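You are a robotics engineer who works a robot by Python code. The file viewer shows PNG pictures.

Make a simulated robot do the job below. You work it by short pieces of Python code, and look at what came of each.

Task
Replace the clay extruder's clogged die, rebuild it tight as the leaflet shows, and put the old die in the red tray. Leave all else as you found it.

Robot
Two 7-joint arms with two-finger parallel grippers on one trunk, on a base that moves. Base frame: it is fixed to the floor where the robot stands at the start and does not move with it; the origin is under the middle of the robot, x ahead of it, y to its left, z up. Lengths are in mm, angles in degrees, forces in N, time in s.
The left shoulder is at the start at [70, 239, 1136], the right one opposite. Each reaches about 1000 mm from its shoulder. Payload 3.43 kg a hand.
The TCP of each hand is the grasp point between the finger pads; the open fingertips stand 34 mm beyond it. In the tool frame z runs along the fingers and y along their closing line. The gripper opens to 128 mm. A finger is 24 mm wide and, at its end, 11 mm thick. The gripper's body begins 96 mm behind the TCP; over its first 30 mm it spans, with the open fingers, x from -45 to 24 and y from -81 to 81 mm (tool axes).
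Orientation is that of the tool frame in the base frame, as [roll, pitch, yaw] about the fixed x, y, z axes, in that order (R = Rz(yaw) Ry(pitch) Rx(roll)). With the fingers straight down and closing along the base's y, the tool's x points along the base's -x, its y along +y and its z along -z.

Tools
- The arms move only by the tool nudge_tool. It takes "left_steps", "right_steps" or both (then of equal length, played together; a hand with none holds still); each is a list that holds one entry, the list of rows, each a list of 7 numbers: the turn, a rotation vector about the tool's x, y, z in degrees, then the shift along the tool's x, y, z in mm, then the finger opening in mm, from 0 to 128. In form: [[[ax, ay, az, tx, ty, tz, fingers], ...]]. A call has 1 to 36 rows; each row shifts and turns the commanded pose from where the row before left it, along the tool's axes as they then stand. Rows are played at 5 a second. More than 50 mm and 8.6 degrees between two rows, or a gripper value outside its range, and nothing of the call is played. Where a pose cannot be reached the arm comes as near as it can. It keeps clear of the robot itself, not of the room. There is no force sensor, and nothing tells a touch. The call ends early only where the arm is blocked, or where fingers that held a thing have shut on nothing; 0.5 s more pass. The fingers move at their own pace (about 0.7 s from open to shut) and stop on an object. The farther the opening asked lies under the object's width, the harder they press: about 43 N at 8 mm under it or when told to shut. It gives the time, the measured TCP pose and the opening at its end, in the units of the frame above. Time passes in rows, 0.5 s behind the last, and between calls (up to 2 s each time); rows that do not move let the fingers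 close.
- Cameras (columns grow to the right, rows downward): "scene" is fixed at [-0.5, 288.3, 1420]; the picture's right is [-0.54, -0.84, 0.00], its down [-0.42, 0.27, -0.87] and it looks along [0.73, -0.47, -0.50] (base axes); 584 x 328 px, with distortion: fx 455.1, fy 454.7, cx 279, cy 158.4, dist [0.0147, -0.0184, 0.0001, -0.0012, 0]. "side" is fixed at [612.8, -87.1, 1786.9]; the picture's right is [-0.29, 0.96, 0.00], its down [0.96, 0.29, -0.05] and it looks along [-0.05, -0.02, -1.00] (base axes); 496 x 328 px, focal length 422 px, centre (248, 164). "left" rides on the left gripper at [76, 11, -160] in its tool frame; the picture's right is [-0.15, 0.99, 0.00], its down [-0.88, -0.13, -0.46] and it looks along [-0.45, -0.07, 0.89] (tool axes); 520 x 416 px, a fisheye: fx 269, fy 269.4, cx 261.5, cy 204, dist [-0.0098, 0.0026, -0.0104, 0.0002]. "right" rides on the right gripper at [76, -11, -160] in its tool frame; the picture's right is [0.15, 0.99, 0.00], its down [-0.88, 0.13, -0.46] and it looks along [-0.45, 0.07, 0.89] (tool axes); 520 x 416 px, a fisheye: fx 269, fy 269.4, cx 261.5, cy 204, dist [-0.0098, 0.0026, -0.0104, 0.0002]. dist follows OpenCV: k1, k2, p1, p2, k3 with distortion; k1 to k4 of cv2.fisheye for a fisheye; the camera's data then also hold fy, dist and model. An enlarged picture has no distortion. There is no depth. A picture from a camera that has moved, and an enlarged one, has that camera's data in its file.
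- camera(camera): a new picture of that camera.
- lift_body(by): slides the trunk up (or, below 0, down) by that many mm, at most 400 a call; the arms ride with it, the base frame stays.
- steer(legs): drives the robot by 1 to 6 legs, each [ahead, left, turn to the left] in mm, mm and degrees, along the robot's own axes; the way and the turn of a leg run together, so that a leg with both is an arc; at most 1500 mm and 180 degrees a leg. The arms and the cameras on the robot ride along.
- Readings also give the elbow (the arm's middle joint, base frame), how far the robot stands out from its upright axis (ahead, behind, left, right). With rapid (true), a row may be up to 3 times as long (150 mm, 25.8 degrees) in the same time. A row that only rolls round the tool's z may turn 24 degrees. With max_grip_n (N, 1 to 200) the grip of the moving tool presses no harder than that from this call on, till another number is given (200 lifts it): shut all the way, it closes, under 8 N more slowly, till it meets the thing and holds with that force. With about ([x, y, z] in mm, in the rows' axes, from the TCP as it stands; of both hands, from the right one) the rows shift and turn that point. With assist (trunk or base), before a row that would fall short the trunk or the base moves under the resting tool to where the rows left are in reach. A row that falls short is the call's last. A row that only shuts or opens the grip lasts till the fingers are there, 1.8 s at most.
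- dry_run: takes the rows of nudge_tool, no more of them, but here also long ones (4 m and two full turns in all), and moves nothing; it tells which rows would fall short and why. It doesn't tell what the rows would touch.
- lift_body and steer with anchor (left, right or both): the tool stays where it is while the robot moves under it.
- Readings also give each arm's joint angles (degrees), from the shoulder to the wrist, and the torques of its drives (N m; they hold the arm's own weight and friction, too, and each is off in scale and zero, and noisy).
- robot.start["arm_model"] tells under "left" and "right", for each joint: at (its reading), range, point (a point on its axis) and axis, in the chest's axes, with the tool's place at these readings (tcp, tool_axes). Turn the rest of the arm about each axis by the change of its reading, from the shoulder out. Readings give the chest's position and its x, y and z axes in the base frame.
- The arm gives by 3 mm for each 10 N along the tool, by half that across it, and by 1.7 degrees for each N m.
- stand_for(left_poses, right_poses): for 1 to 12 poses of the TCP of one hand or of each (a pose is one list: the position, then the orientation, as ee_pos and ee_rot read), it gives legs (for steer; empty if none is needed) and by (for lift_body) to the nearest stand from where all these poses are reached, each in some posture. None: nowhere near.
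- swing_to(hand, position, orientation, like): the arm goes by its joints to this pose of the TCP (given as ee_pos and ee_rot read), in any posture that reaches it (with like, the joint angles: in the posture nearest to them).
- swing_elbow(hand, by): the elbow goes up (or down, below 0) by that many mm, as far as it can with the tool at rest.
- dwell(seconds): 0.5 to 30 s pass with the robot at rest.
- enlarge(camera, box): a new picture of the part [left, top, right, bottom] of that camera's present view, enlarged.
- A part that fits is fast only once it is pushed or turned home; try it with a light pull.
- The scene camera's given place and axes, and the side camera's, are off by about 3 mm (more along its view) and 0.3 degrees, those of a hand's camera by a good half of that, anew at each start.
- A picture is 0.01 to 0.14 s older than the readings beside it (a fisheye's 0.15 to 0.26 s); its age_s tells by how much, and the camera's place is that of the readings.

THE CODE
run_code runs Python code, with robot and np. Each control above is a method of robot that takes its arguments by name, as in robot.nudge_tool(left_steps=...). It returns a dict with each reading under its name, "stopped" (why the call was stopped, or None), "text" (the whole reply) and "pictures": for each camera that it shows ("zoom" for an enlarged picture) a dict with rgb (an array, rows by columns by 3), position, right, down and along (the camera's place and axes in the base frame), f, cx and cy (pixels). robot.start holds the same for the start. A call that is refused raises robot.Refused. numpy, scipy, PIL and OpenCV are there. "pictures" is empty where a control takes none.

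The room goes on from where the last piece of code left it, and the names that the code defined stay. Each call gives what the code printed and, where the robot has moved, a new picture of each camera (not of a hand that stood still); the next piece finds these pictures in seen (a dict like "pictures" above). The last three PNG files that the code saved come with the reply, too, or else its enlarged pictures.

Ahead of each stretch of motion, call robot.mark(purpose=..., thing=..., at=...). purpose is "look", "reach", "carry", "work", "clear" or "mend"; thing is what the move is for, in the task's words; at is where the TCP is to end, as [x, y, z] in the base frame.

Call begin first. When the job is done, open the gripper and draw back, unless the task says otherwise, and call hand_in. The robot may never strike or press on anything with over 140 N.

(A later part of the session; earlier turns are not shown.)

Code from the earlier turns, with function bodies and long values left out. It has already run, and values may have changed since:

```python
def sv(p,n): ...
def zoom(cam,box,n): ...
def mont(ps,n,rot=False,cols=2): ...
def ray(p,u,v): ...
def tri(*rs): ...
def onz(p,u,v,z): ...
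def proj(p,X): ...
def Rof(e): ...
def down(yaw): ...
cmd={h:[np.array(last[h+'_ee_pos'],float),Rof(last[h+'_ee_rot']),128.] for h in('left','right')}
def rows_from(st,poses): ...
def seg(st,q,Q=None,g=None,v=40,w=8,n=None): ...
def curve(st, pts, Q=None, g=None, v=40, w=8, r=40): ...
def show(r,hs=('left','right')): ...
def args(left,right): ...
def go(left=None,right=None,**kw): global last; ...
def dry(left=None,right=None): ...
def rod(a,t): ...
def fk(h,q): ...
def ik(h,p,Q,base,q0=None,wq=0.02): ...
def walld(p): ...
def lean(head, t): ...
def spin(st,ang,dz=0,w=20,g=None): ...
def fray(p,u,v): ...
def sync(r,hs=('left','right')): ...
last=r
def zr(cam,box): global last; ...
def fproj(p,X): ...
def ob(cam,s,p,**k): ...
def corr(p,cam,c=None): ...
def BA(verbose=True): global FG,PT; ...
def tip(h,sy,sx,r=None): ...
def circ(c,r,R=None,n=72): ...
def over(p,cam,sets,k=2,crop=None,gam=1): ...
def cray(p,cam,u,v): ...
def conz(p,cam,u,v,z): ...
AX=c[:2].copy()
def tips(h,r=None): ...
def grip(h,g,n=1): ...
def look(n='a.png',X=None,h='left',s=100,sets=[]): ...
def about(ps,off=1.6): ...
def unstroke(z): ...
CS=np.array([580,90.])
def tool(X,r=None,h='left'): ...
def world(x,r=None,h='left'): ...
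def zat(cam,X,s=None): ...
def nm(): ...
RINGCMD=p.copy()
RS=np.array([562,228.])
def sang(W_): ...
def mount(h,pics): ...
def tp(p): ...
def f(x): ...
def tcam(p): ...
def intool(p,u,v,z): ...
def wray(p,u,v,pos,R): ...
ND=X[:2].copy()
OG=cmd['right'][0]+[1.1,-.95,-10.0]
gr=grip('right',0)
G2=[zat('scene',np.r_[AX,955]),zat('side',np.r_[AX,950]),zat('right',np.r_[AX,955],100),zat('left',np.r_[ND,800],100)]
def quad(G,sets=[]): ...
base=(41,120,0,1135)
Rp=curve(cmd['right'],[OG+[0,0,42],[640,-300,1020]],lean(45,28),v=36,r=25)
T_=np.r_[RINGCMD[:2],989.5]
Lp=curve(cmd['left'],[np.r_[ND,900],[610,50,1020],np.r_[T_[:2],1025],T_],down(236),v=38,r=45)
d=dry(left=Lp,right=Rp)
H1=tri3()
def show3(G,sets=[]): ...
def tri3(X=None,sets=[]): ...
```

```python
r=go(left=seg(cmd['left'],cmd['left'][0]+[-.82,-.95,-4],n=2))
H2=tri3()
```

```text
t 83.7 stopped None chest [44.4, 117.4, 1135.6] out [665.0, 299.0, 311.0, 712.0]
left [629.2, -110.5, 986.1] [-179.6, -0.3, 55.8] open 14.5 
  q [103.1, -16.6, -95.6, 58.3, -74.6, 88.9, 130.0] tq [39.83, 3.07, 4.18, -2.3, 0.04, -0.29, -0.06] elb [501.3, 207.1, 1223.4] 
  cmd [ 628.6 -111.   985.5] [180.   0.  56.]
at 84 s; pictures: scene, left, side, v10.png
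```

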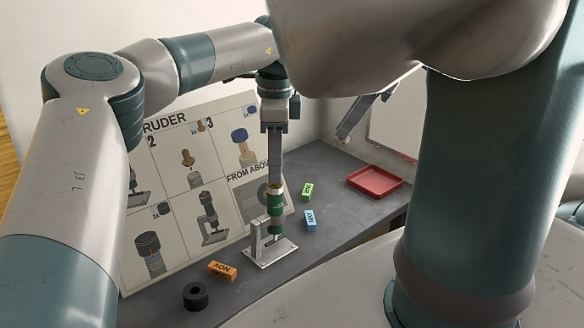

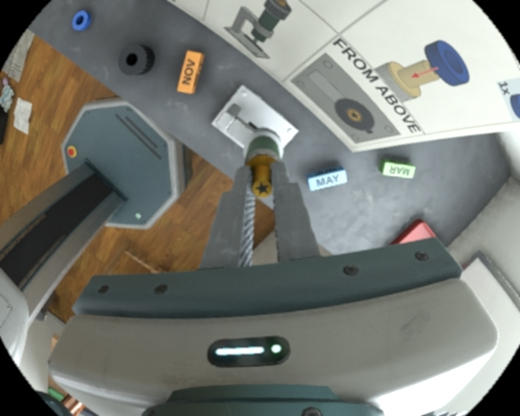

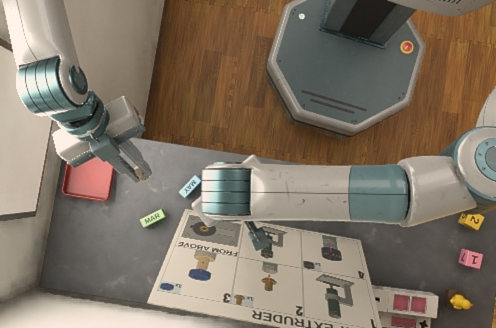

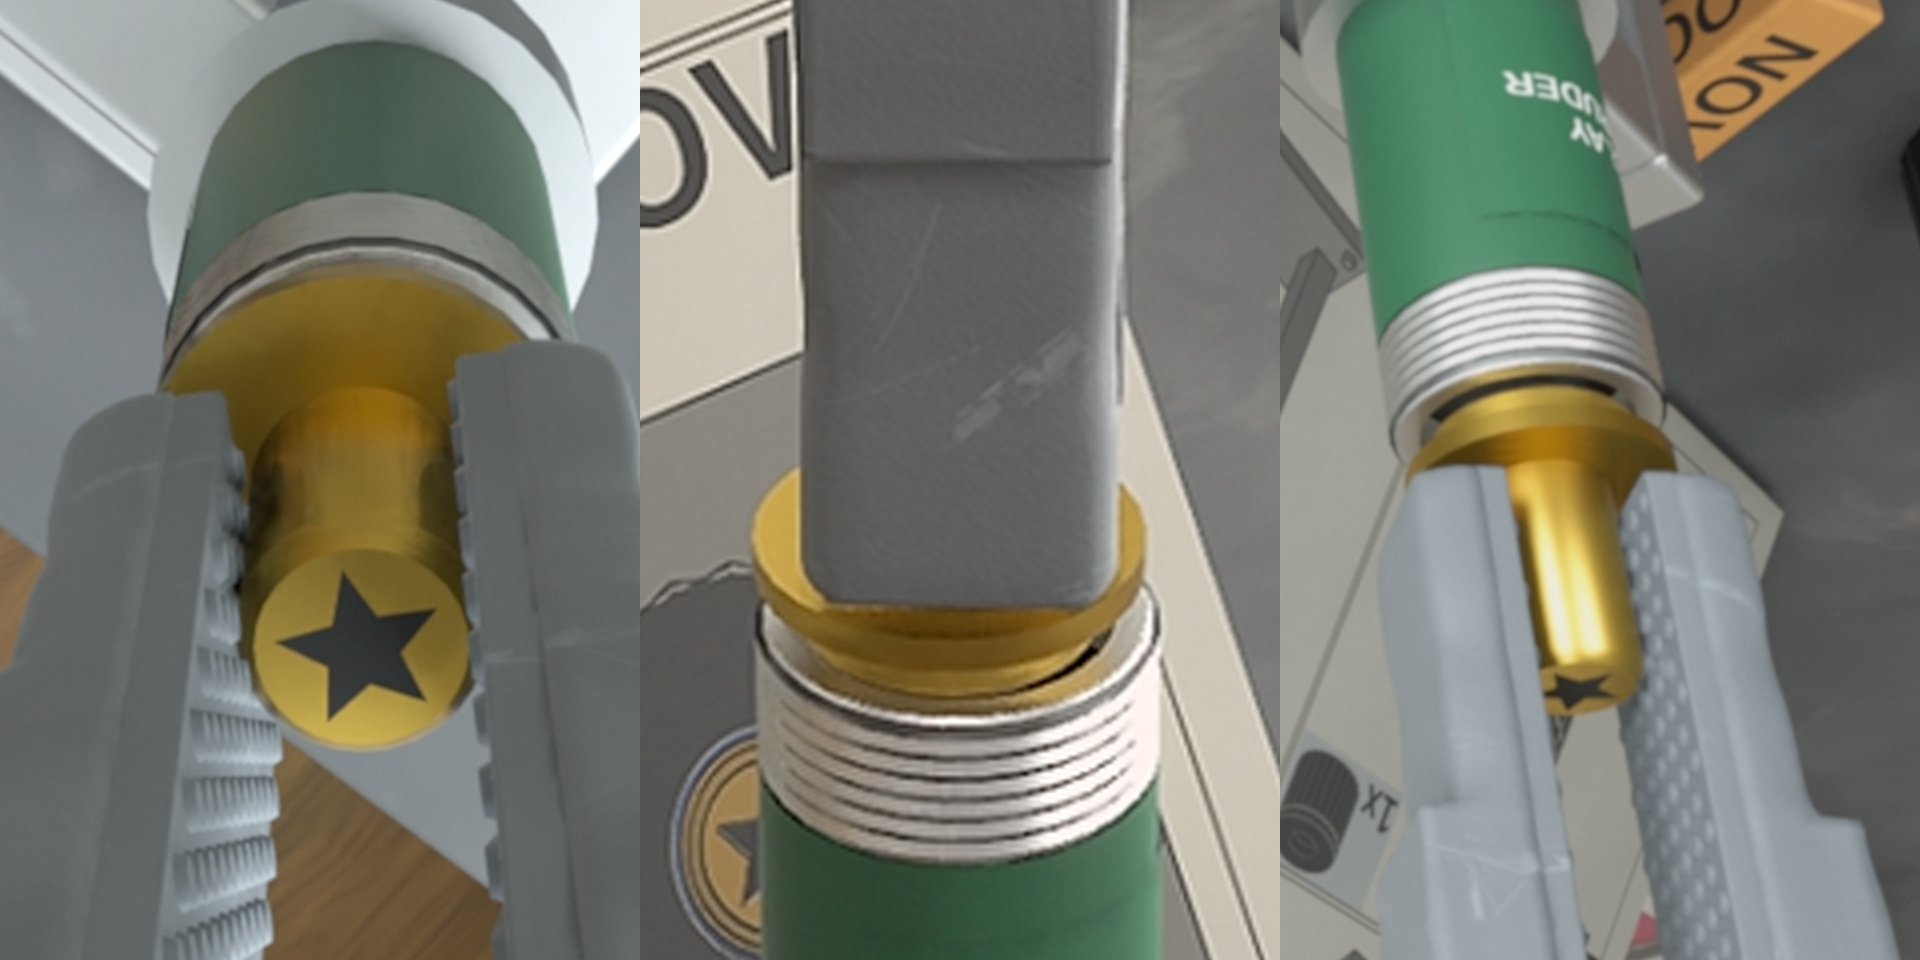

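```python
robot.mark(purpose='work',thing="seat the new die in the barrel",at=[628.3,-111.8,980])
a=seg(cmd['left'],cmd['left'][0]+[-.3,-.85,-.7],n=1)
r=go(left=a+seg(a[-1],a[-1][0]-[0,0,5.6],n=3))
H3=tri3()
```

```text
t 84.6 stopped None chest [44.4, 117.5, 1135.7] out [664.0, 299.0, 311.0, 712.0]
left [627.2, -111.1, 980.7] [-179.8, -0.4, 55.8] open 14.5 
  q [102.7, -16.7, -95.9, 58.5, -74.9, 88.4, 130.3] tq [37.14, 1.85, 3.86, -1.16, 0.39, -0.37, -0.09] elb [502.2, 204.2, 1222.4] 
  cmd [ 628.3 -111.8  979.2] [180.   0.  56.]
at 85 s; pictures: scene, left, side, v11.png
```

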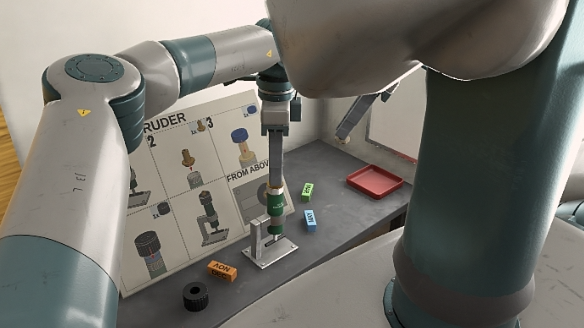

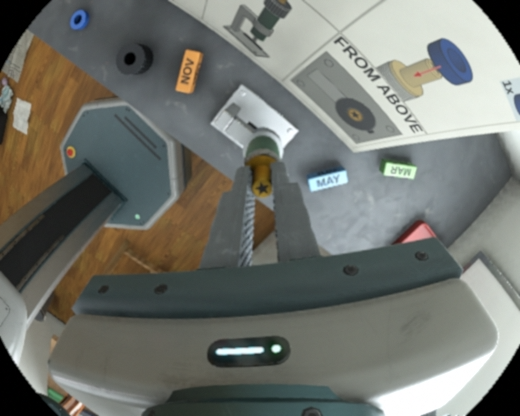

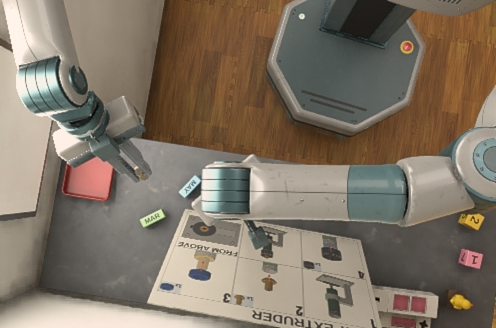

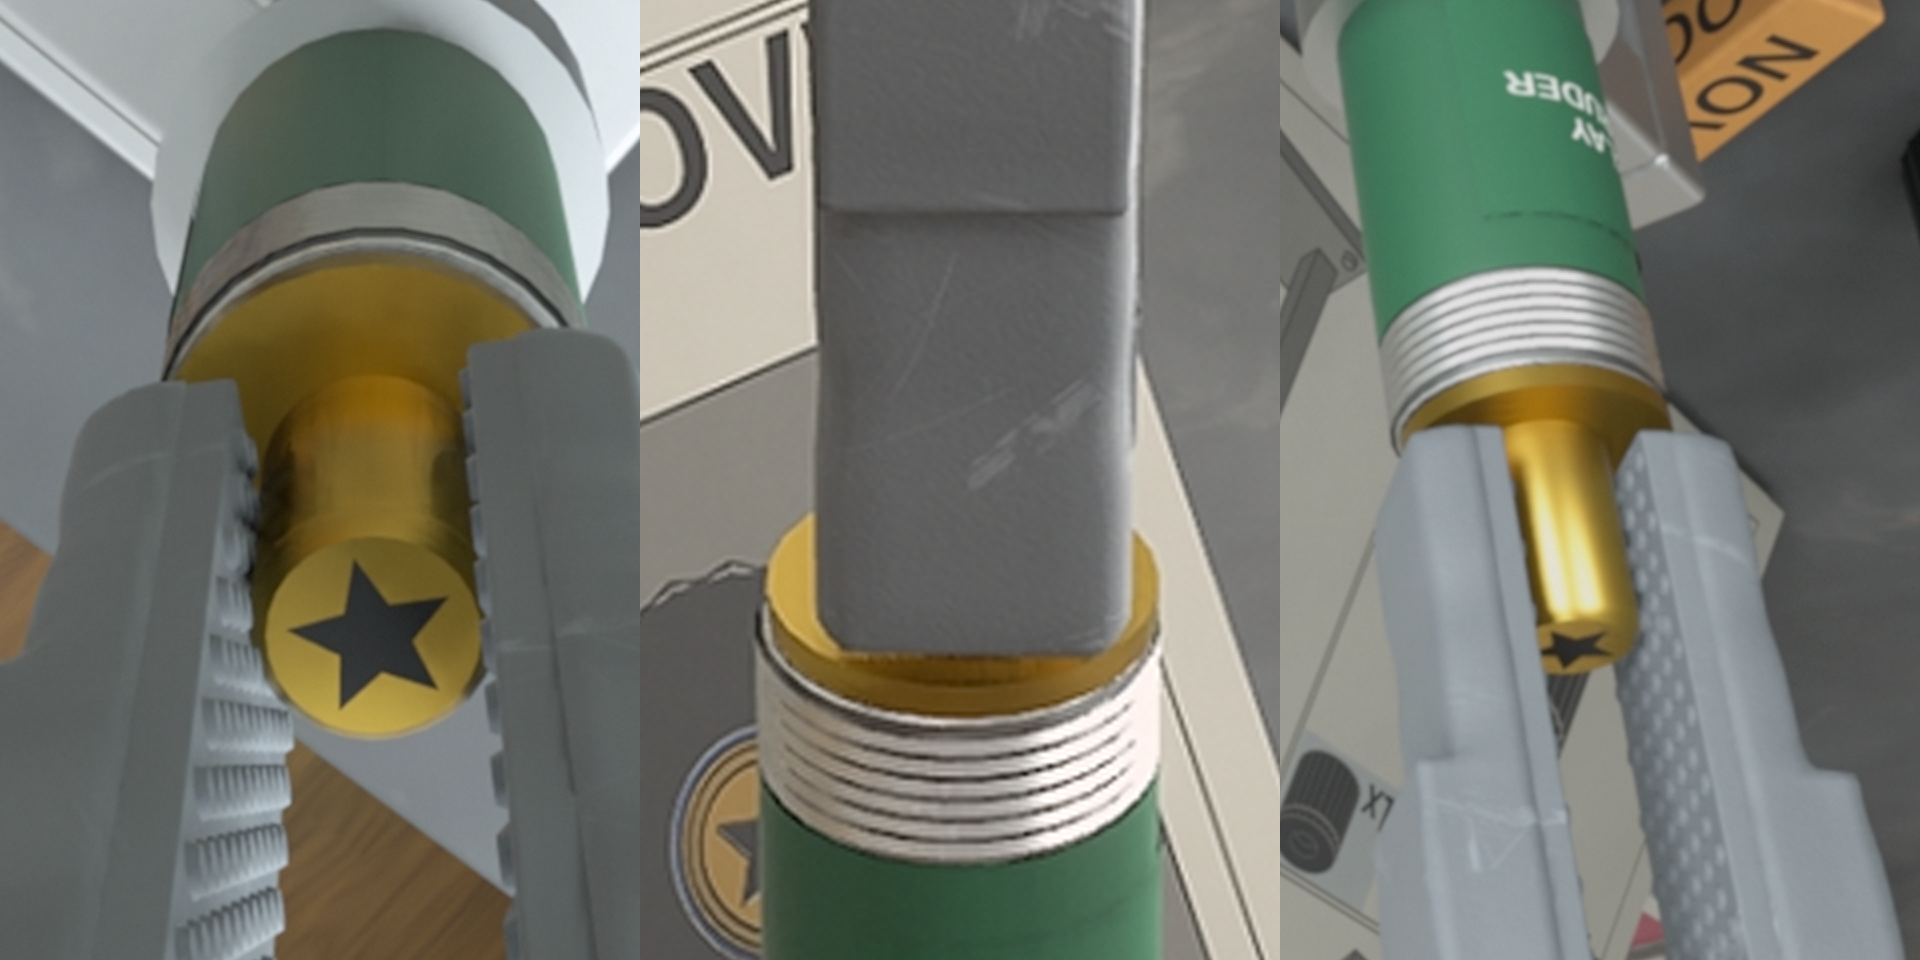

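```python
p=cmd['left'][0].copy()
robot.mark(purpose='clear',thing="new die",at=list(p+[0,0,40]))
r=go(left=grip('left',30),max_grip_n=200)
robot.mark(purpose='reach',thing="blue ring",at=[*RS,817])
r=go(left=curve(cmd['left'],[p+[0,0,55],[585,90,1010],np.r_[RS,885],np.r_[RS,817]],down(238),44,v=42,r=30))
G=[zat('scene',np.r_[AX,945]),zat('side',np.r_[AX,950]),zat('right',np.r_[AX,955],100),zat('left',np.r_[RS,790],100)]
quad(G);G3=G
```

```text
t 85.2 stopped None chest [44.4, 117.4, 1135.6] out [663.0, 299.0, 311.0, 712.0]
left [626.8, -111.9, 978.5] [-179.7, -0.4, 55.8] open 29.8 
  q [102.6, -16.6, -96.0, 58.7, -75.0, 88.3, 130.4] tq [41.09, 3.0, 4.57, -2.29, 0.14, -0.23, -0.1] elb [500.5, 207.4, 1218.7] 
  cmd [ 628.3 -111.8  979.2] [180.   0.  56.]
t 89.4 stopped None chest [44.0, 119.3, 1132.6] out [632.0, 299.0, 502.0, 710.0]
left [563.5, 229.5, 817.5] [-179.9, -0.1, 57.7] open 42.5 
  q [93.3, 30.2, -107.2, 114.5, -94.1, 74.7, 142.3] tq [37.74, -1.44, 5.44, 0.15, 0.21, -0.2, -0.18] elb [496.4, 549.1, 1145.2] 
  cmd [562. 228. 817.] [180.   0.  58.]
at 89 s; pictures: scene, left, side, v12.png
```

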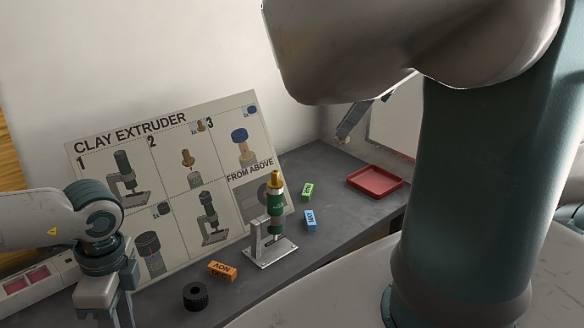

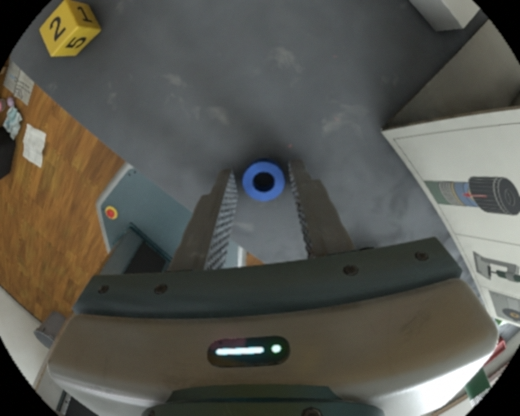

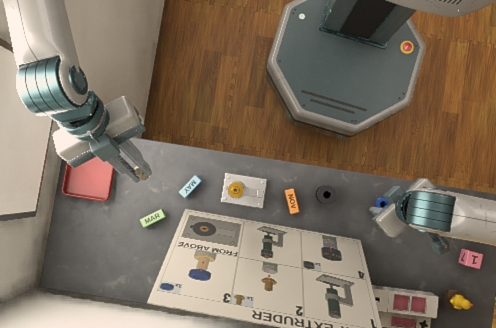

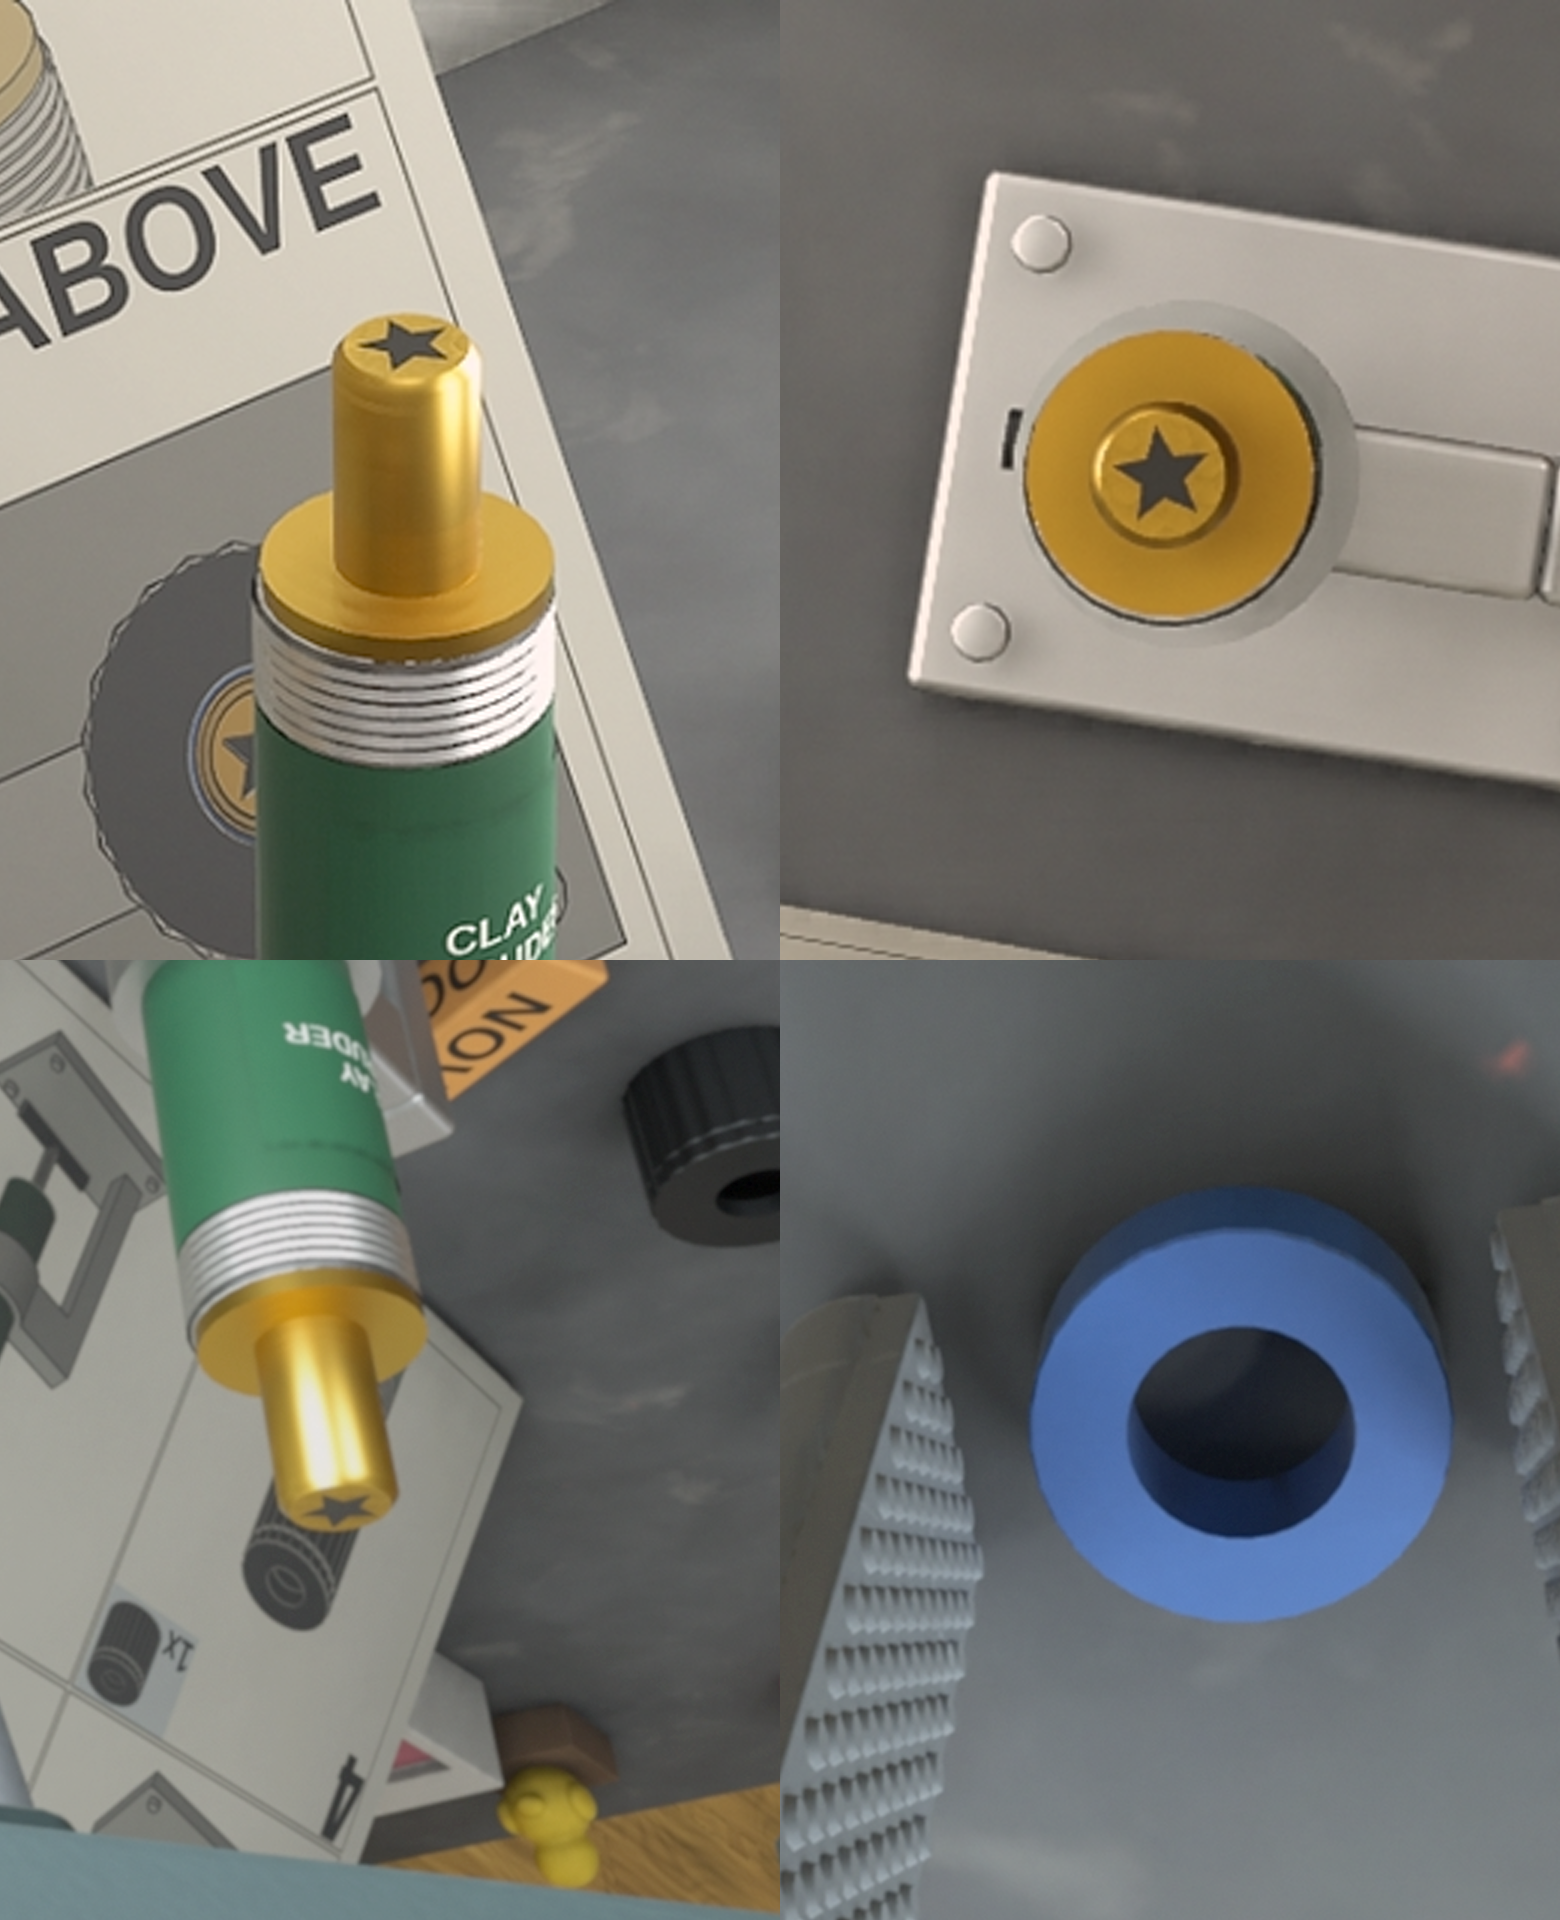

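```python
T_=np.r_[RINGCMD[:2]+[-.25,-.35],1009]
r=go(left=grip('left',0),max_grip_n=18)
robot.mark(purpose='carry',thing="blue ring onto the new die",at=[*T_[:2],980])
r=go(left=curve(cmd['left'],[np.r_[RS,890],[600,60,1030],np.r_[T_[:2],1040],T_],None,v=40,r=45))
H4=tri3(np.r_[AX,968])
```

```text
t 90.3 stopped None chest [44.0, 119.3, 1132.6] out [631.0, 299.0, 501.0, 710.0]
left [562.9, 228.0, 816.2] [-179.7, -0.1, 57.8] open 30.1 
  q [93.3, 30.1, -107.3, 114.5, -94.0, 74.8, 142.4] tq [38.4, -0.96, 5.31, 0.48, 0.21, -0.18, -0.16] elb [496.4, 549.1, 1145.2] 
  cmd [562. 228. 817.] [180.   0.  58.]
t 94.5 stopped None chest [45.0, 118.5, 1135.4] out [663.0, 299.0, 311.0, 712.0]
left [627.8, -111.7, 1008.7] [-179.7, -0.1, 57.8] open 30.1 
  q [105.1, -16.9, -95.0, 56.8, -72.9, 90.3, 130.9] tq [39.72, 3.7, 4.08, -2.41, 0.04, -0.33, -0.1] elb [496.1, 205.2, 1237.0] 
  cmd [ 629.1 -110.3 1009. ] [180.   0.  58.]
at 95 s; pictures: scene, left, side, v13.png
```

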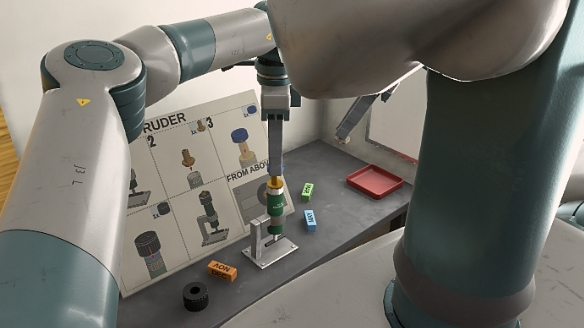

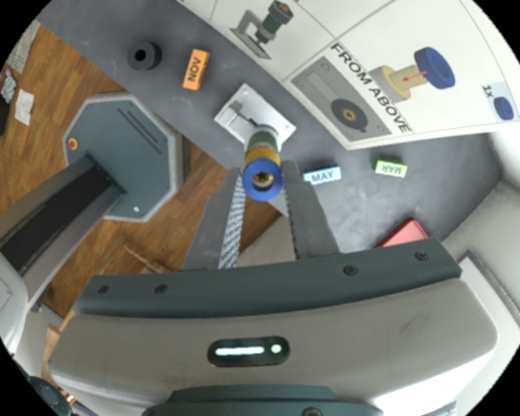

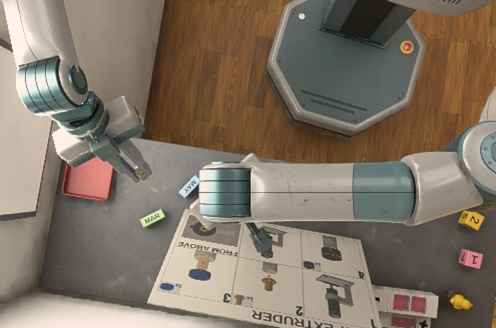

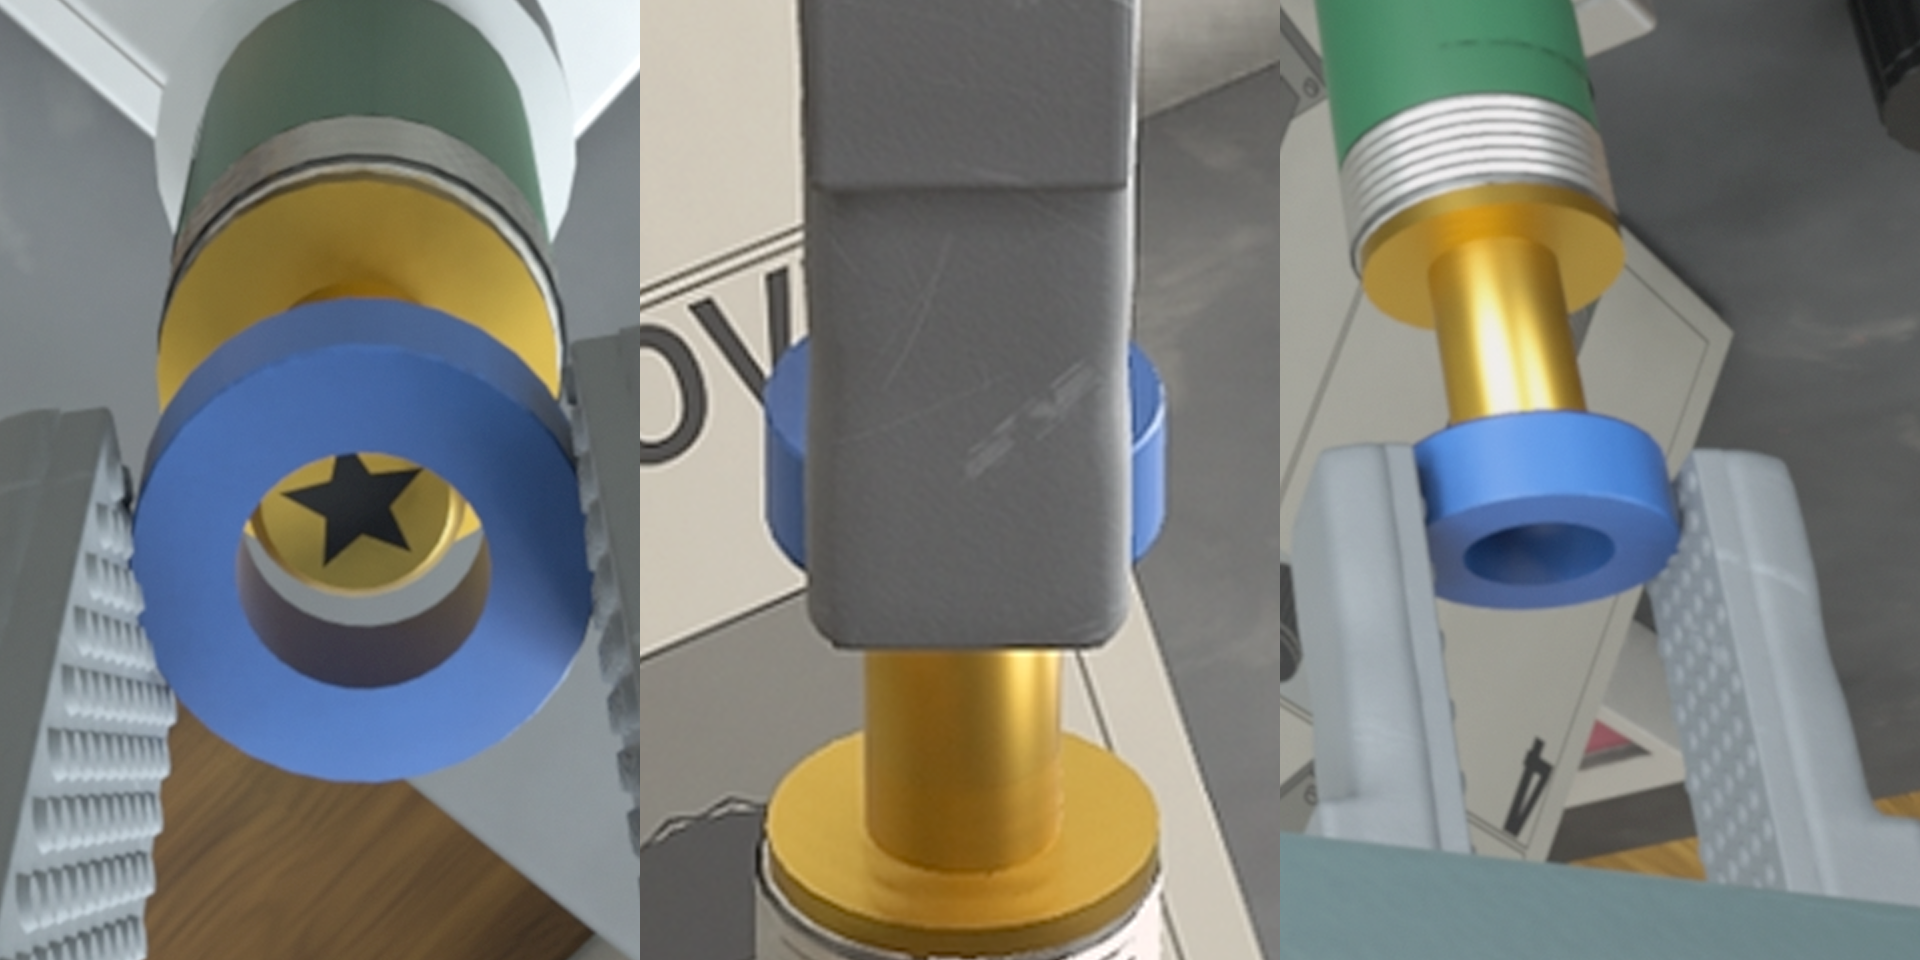

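```python
a=seg(cmd['left'],cmd['left'][0]+[-.3,.4,-1.5],n=1)
r=go(left=a+seg(a[-1],a[-1][0]-[0,0,6],n=3))
H5=tri3(np.r_[AX,968])
```

```text
t 95.7 stopped None chest [45.0, 118.6, 1135.4] out [663.0, 299.0, 311.0, 712.0]
left [629.6, -109.9, 1002.3] [-179.7, -0.1, 57.8] open 30.1 
  q [104.6, -16.6, -95.3, 57.6, -73.3, 89.7, 131.4] tq [39.68, 2.85, 4.05, -2.43, 0.03, -0.38, -0.08] elb [497.4, 206.4, 1233.8] 
  cmd [ 628.9 -109.9 1001.5] [180.   0.  58.]
at 96 s; pictures: scene, left, side, v14.png
```

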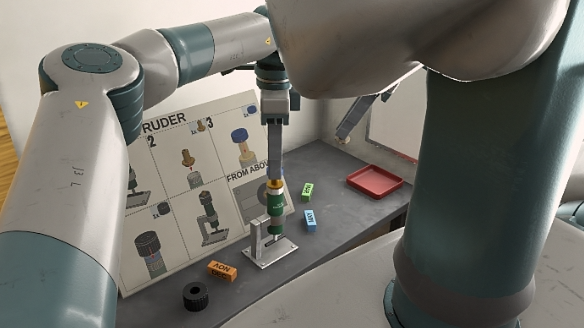

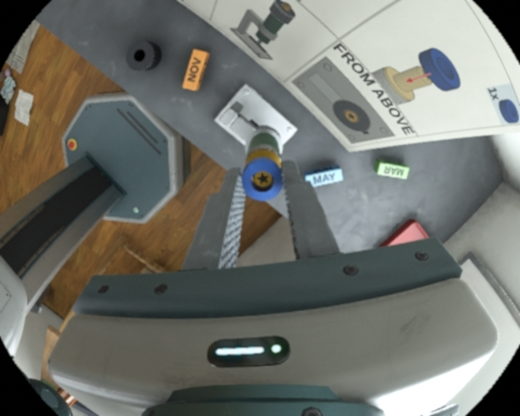

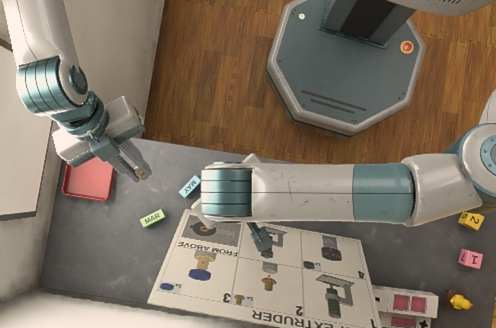

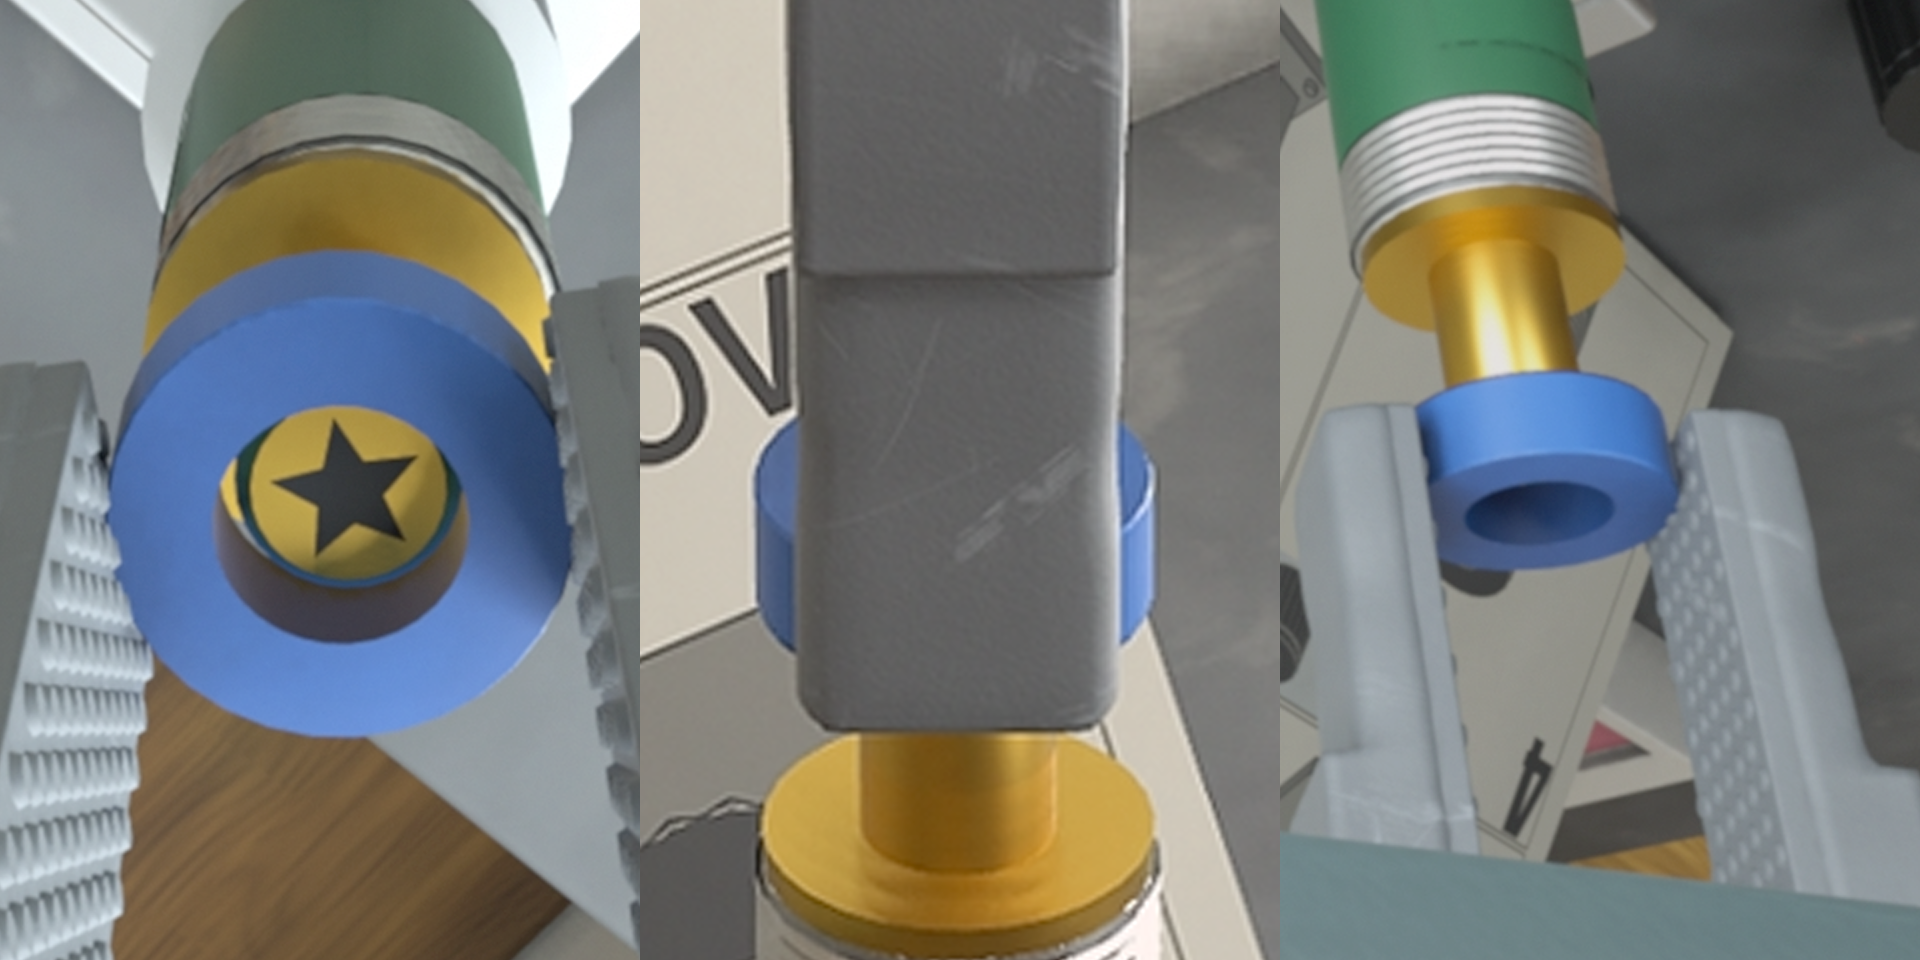

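```python
a=seg(cmd['left'],cmd['left'][0]+[.3,-.25,-2],n=1)
r=go(left=a+curve(a[-1],[np.r_[a[-1][0][:2],979.0]],v=7))
H6=tri3(np.r_[AX,950])
```

```text
t 97.0 stopped None chest [45.1, 118.5, 1135.4] out [663.0, 299.0, 311.0, 712.0]
left [629.2, -109.8, 978.9] [-179.7, -0.1, 57.8] open 30.1 
  q [102.9, -16.5, -96.5, 58.6, -74.3, 88.0, 131.9] tq [39.17, 2.83, 4.08, -2.29, 0.01, -0.39, -0.09] elb [501.1, 204.0, 1222.1] 
  cmd [ 629.1 -110.2  979. ] [180.   0.  58.]
at 97 s; pictures: scene, left, side, v15.png
```

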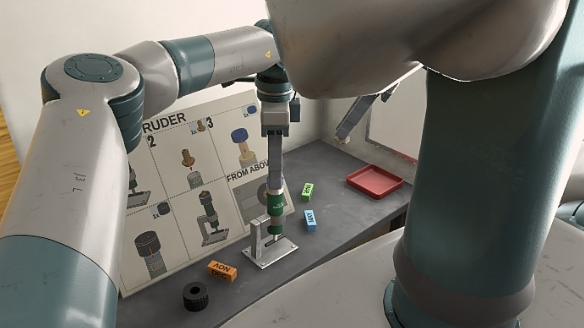

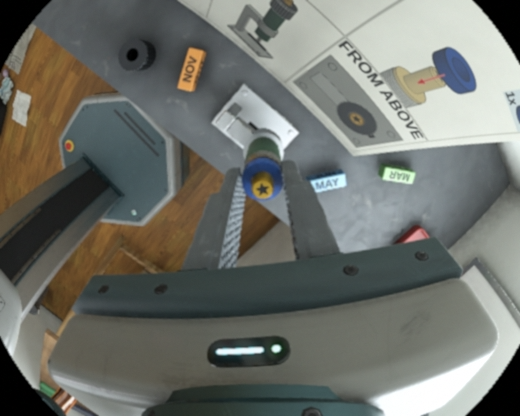

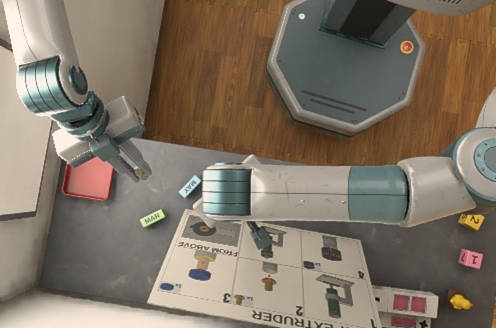

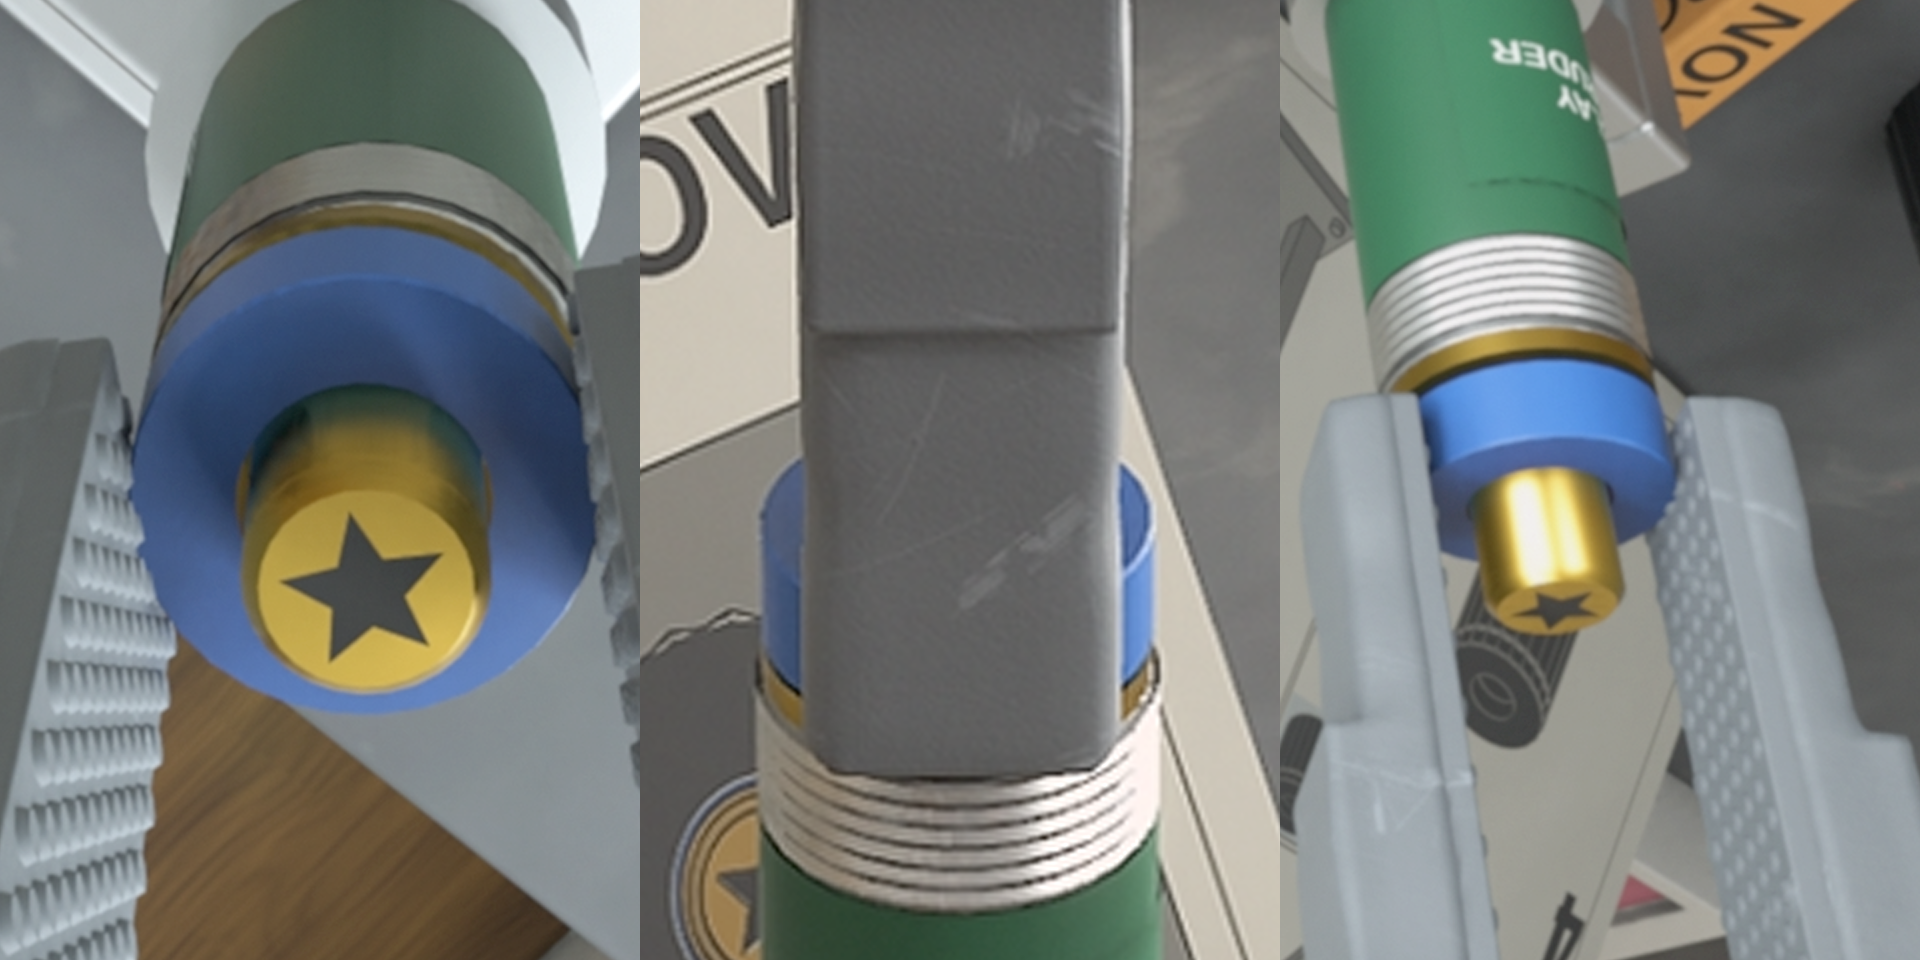

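```python
a=seg(cmd['left'],cmd['left'][0]-[0,0,1],n=1)
r=go(left=a+[[a[0][0],a[0][1],46]],max_grip_n=200)
p=cmd['left'][0].copy();CP=CS+[.4,.7]
robot.mark(purpose='reach',thing="extruder's cap",at=[*CP,818])
r=go(left=curve(cmd['left'],[p+[0,0,58],[592,40,1020],np.r_[CP,900],np.r_[CP,818]],down(246),58,v=42,r=30))
G4=[zat('scene',np.r_[AX,945]),zat('side',np.r_[AX,950]),zat('right',np.r_[AX,955],100),zat('left',np.r_[CP,805],130)]
quad(G4)
```

```text
t 97.9 stopped None chest [45.0, 118.6, 1135.4] out [662.0, 299.0, 311.0, 712.0]
left [628.7, -109.2, 978.0] [-179.8, -0.2, 57.8] open 46.6 
  q [102.8, -16.3, -96.6, 59.0, -74.4, 87.8, 132.1] tq [41.08, 2.67, 4.3, -2.23, 0.07, -0.4, -0.09] elb [503.1, 208.9, 1221.3] 
  cmd [ 629.1 -110.2  978. ] [180.   0.  58.]
t 101.1 stopped None chest [45.5, 119.0, 1134.4] out [631.0, 299.0, 357.0, 711.0]
left [580.9, 91.7, 817.3] [-179.8, -0.2, 65.9] open 58.3 
  q [93.1, 11.5, -106.5, 100.4, -90.0, 74.0, 154.4] tq [39.64, -1.09, 5.63, -0.4, 0.18, -0.22, -0.13] elb [534.1, 414.1, 1149.2] 
  cmd [580.4  90.7 818. ] [180.   0.  66.]
at 101 s; pictures: scene, left, side, v16.png
```

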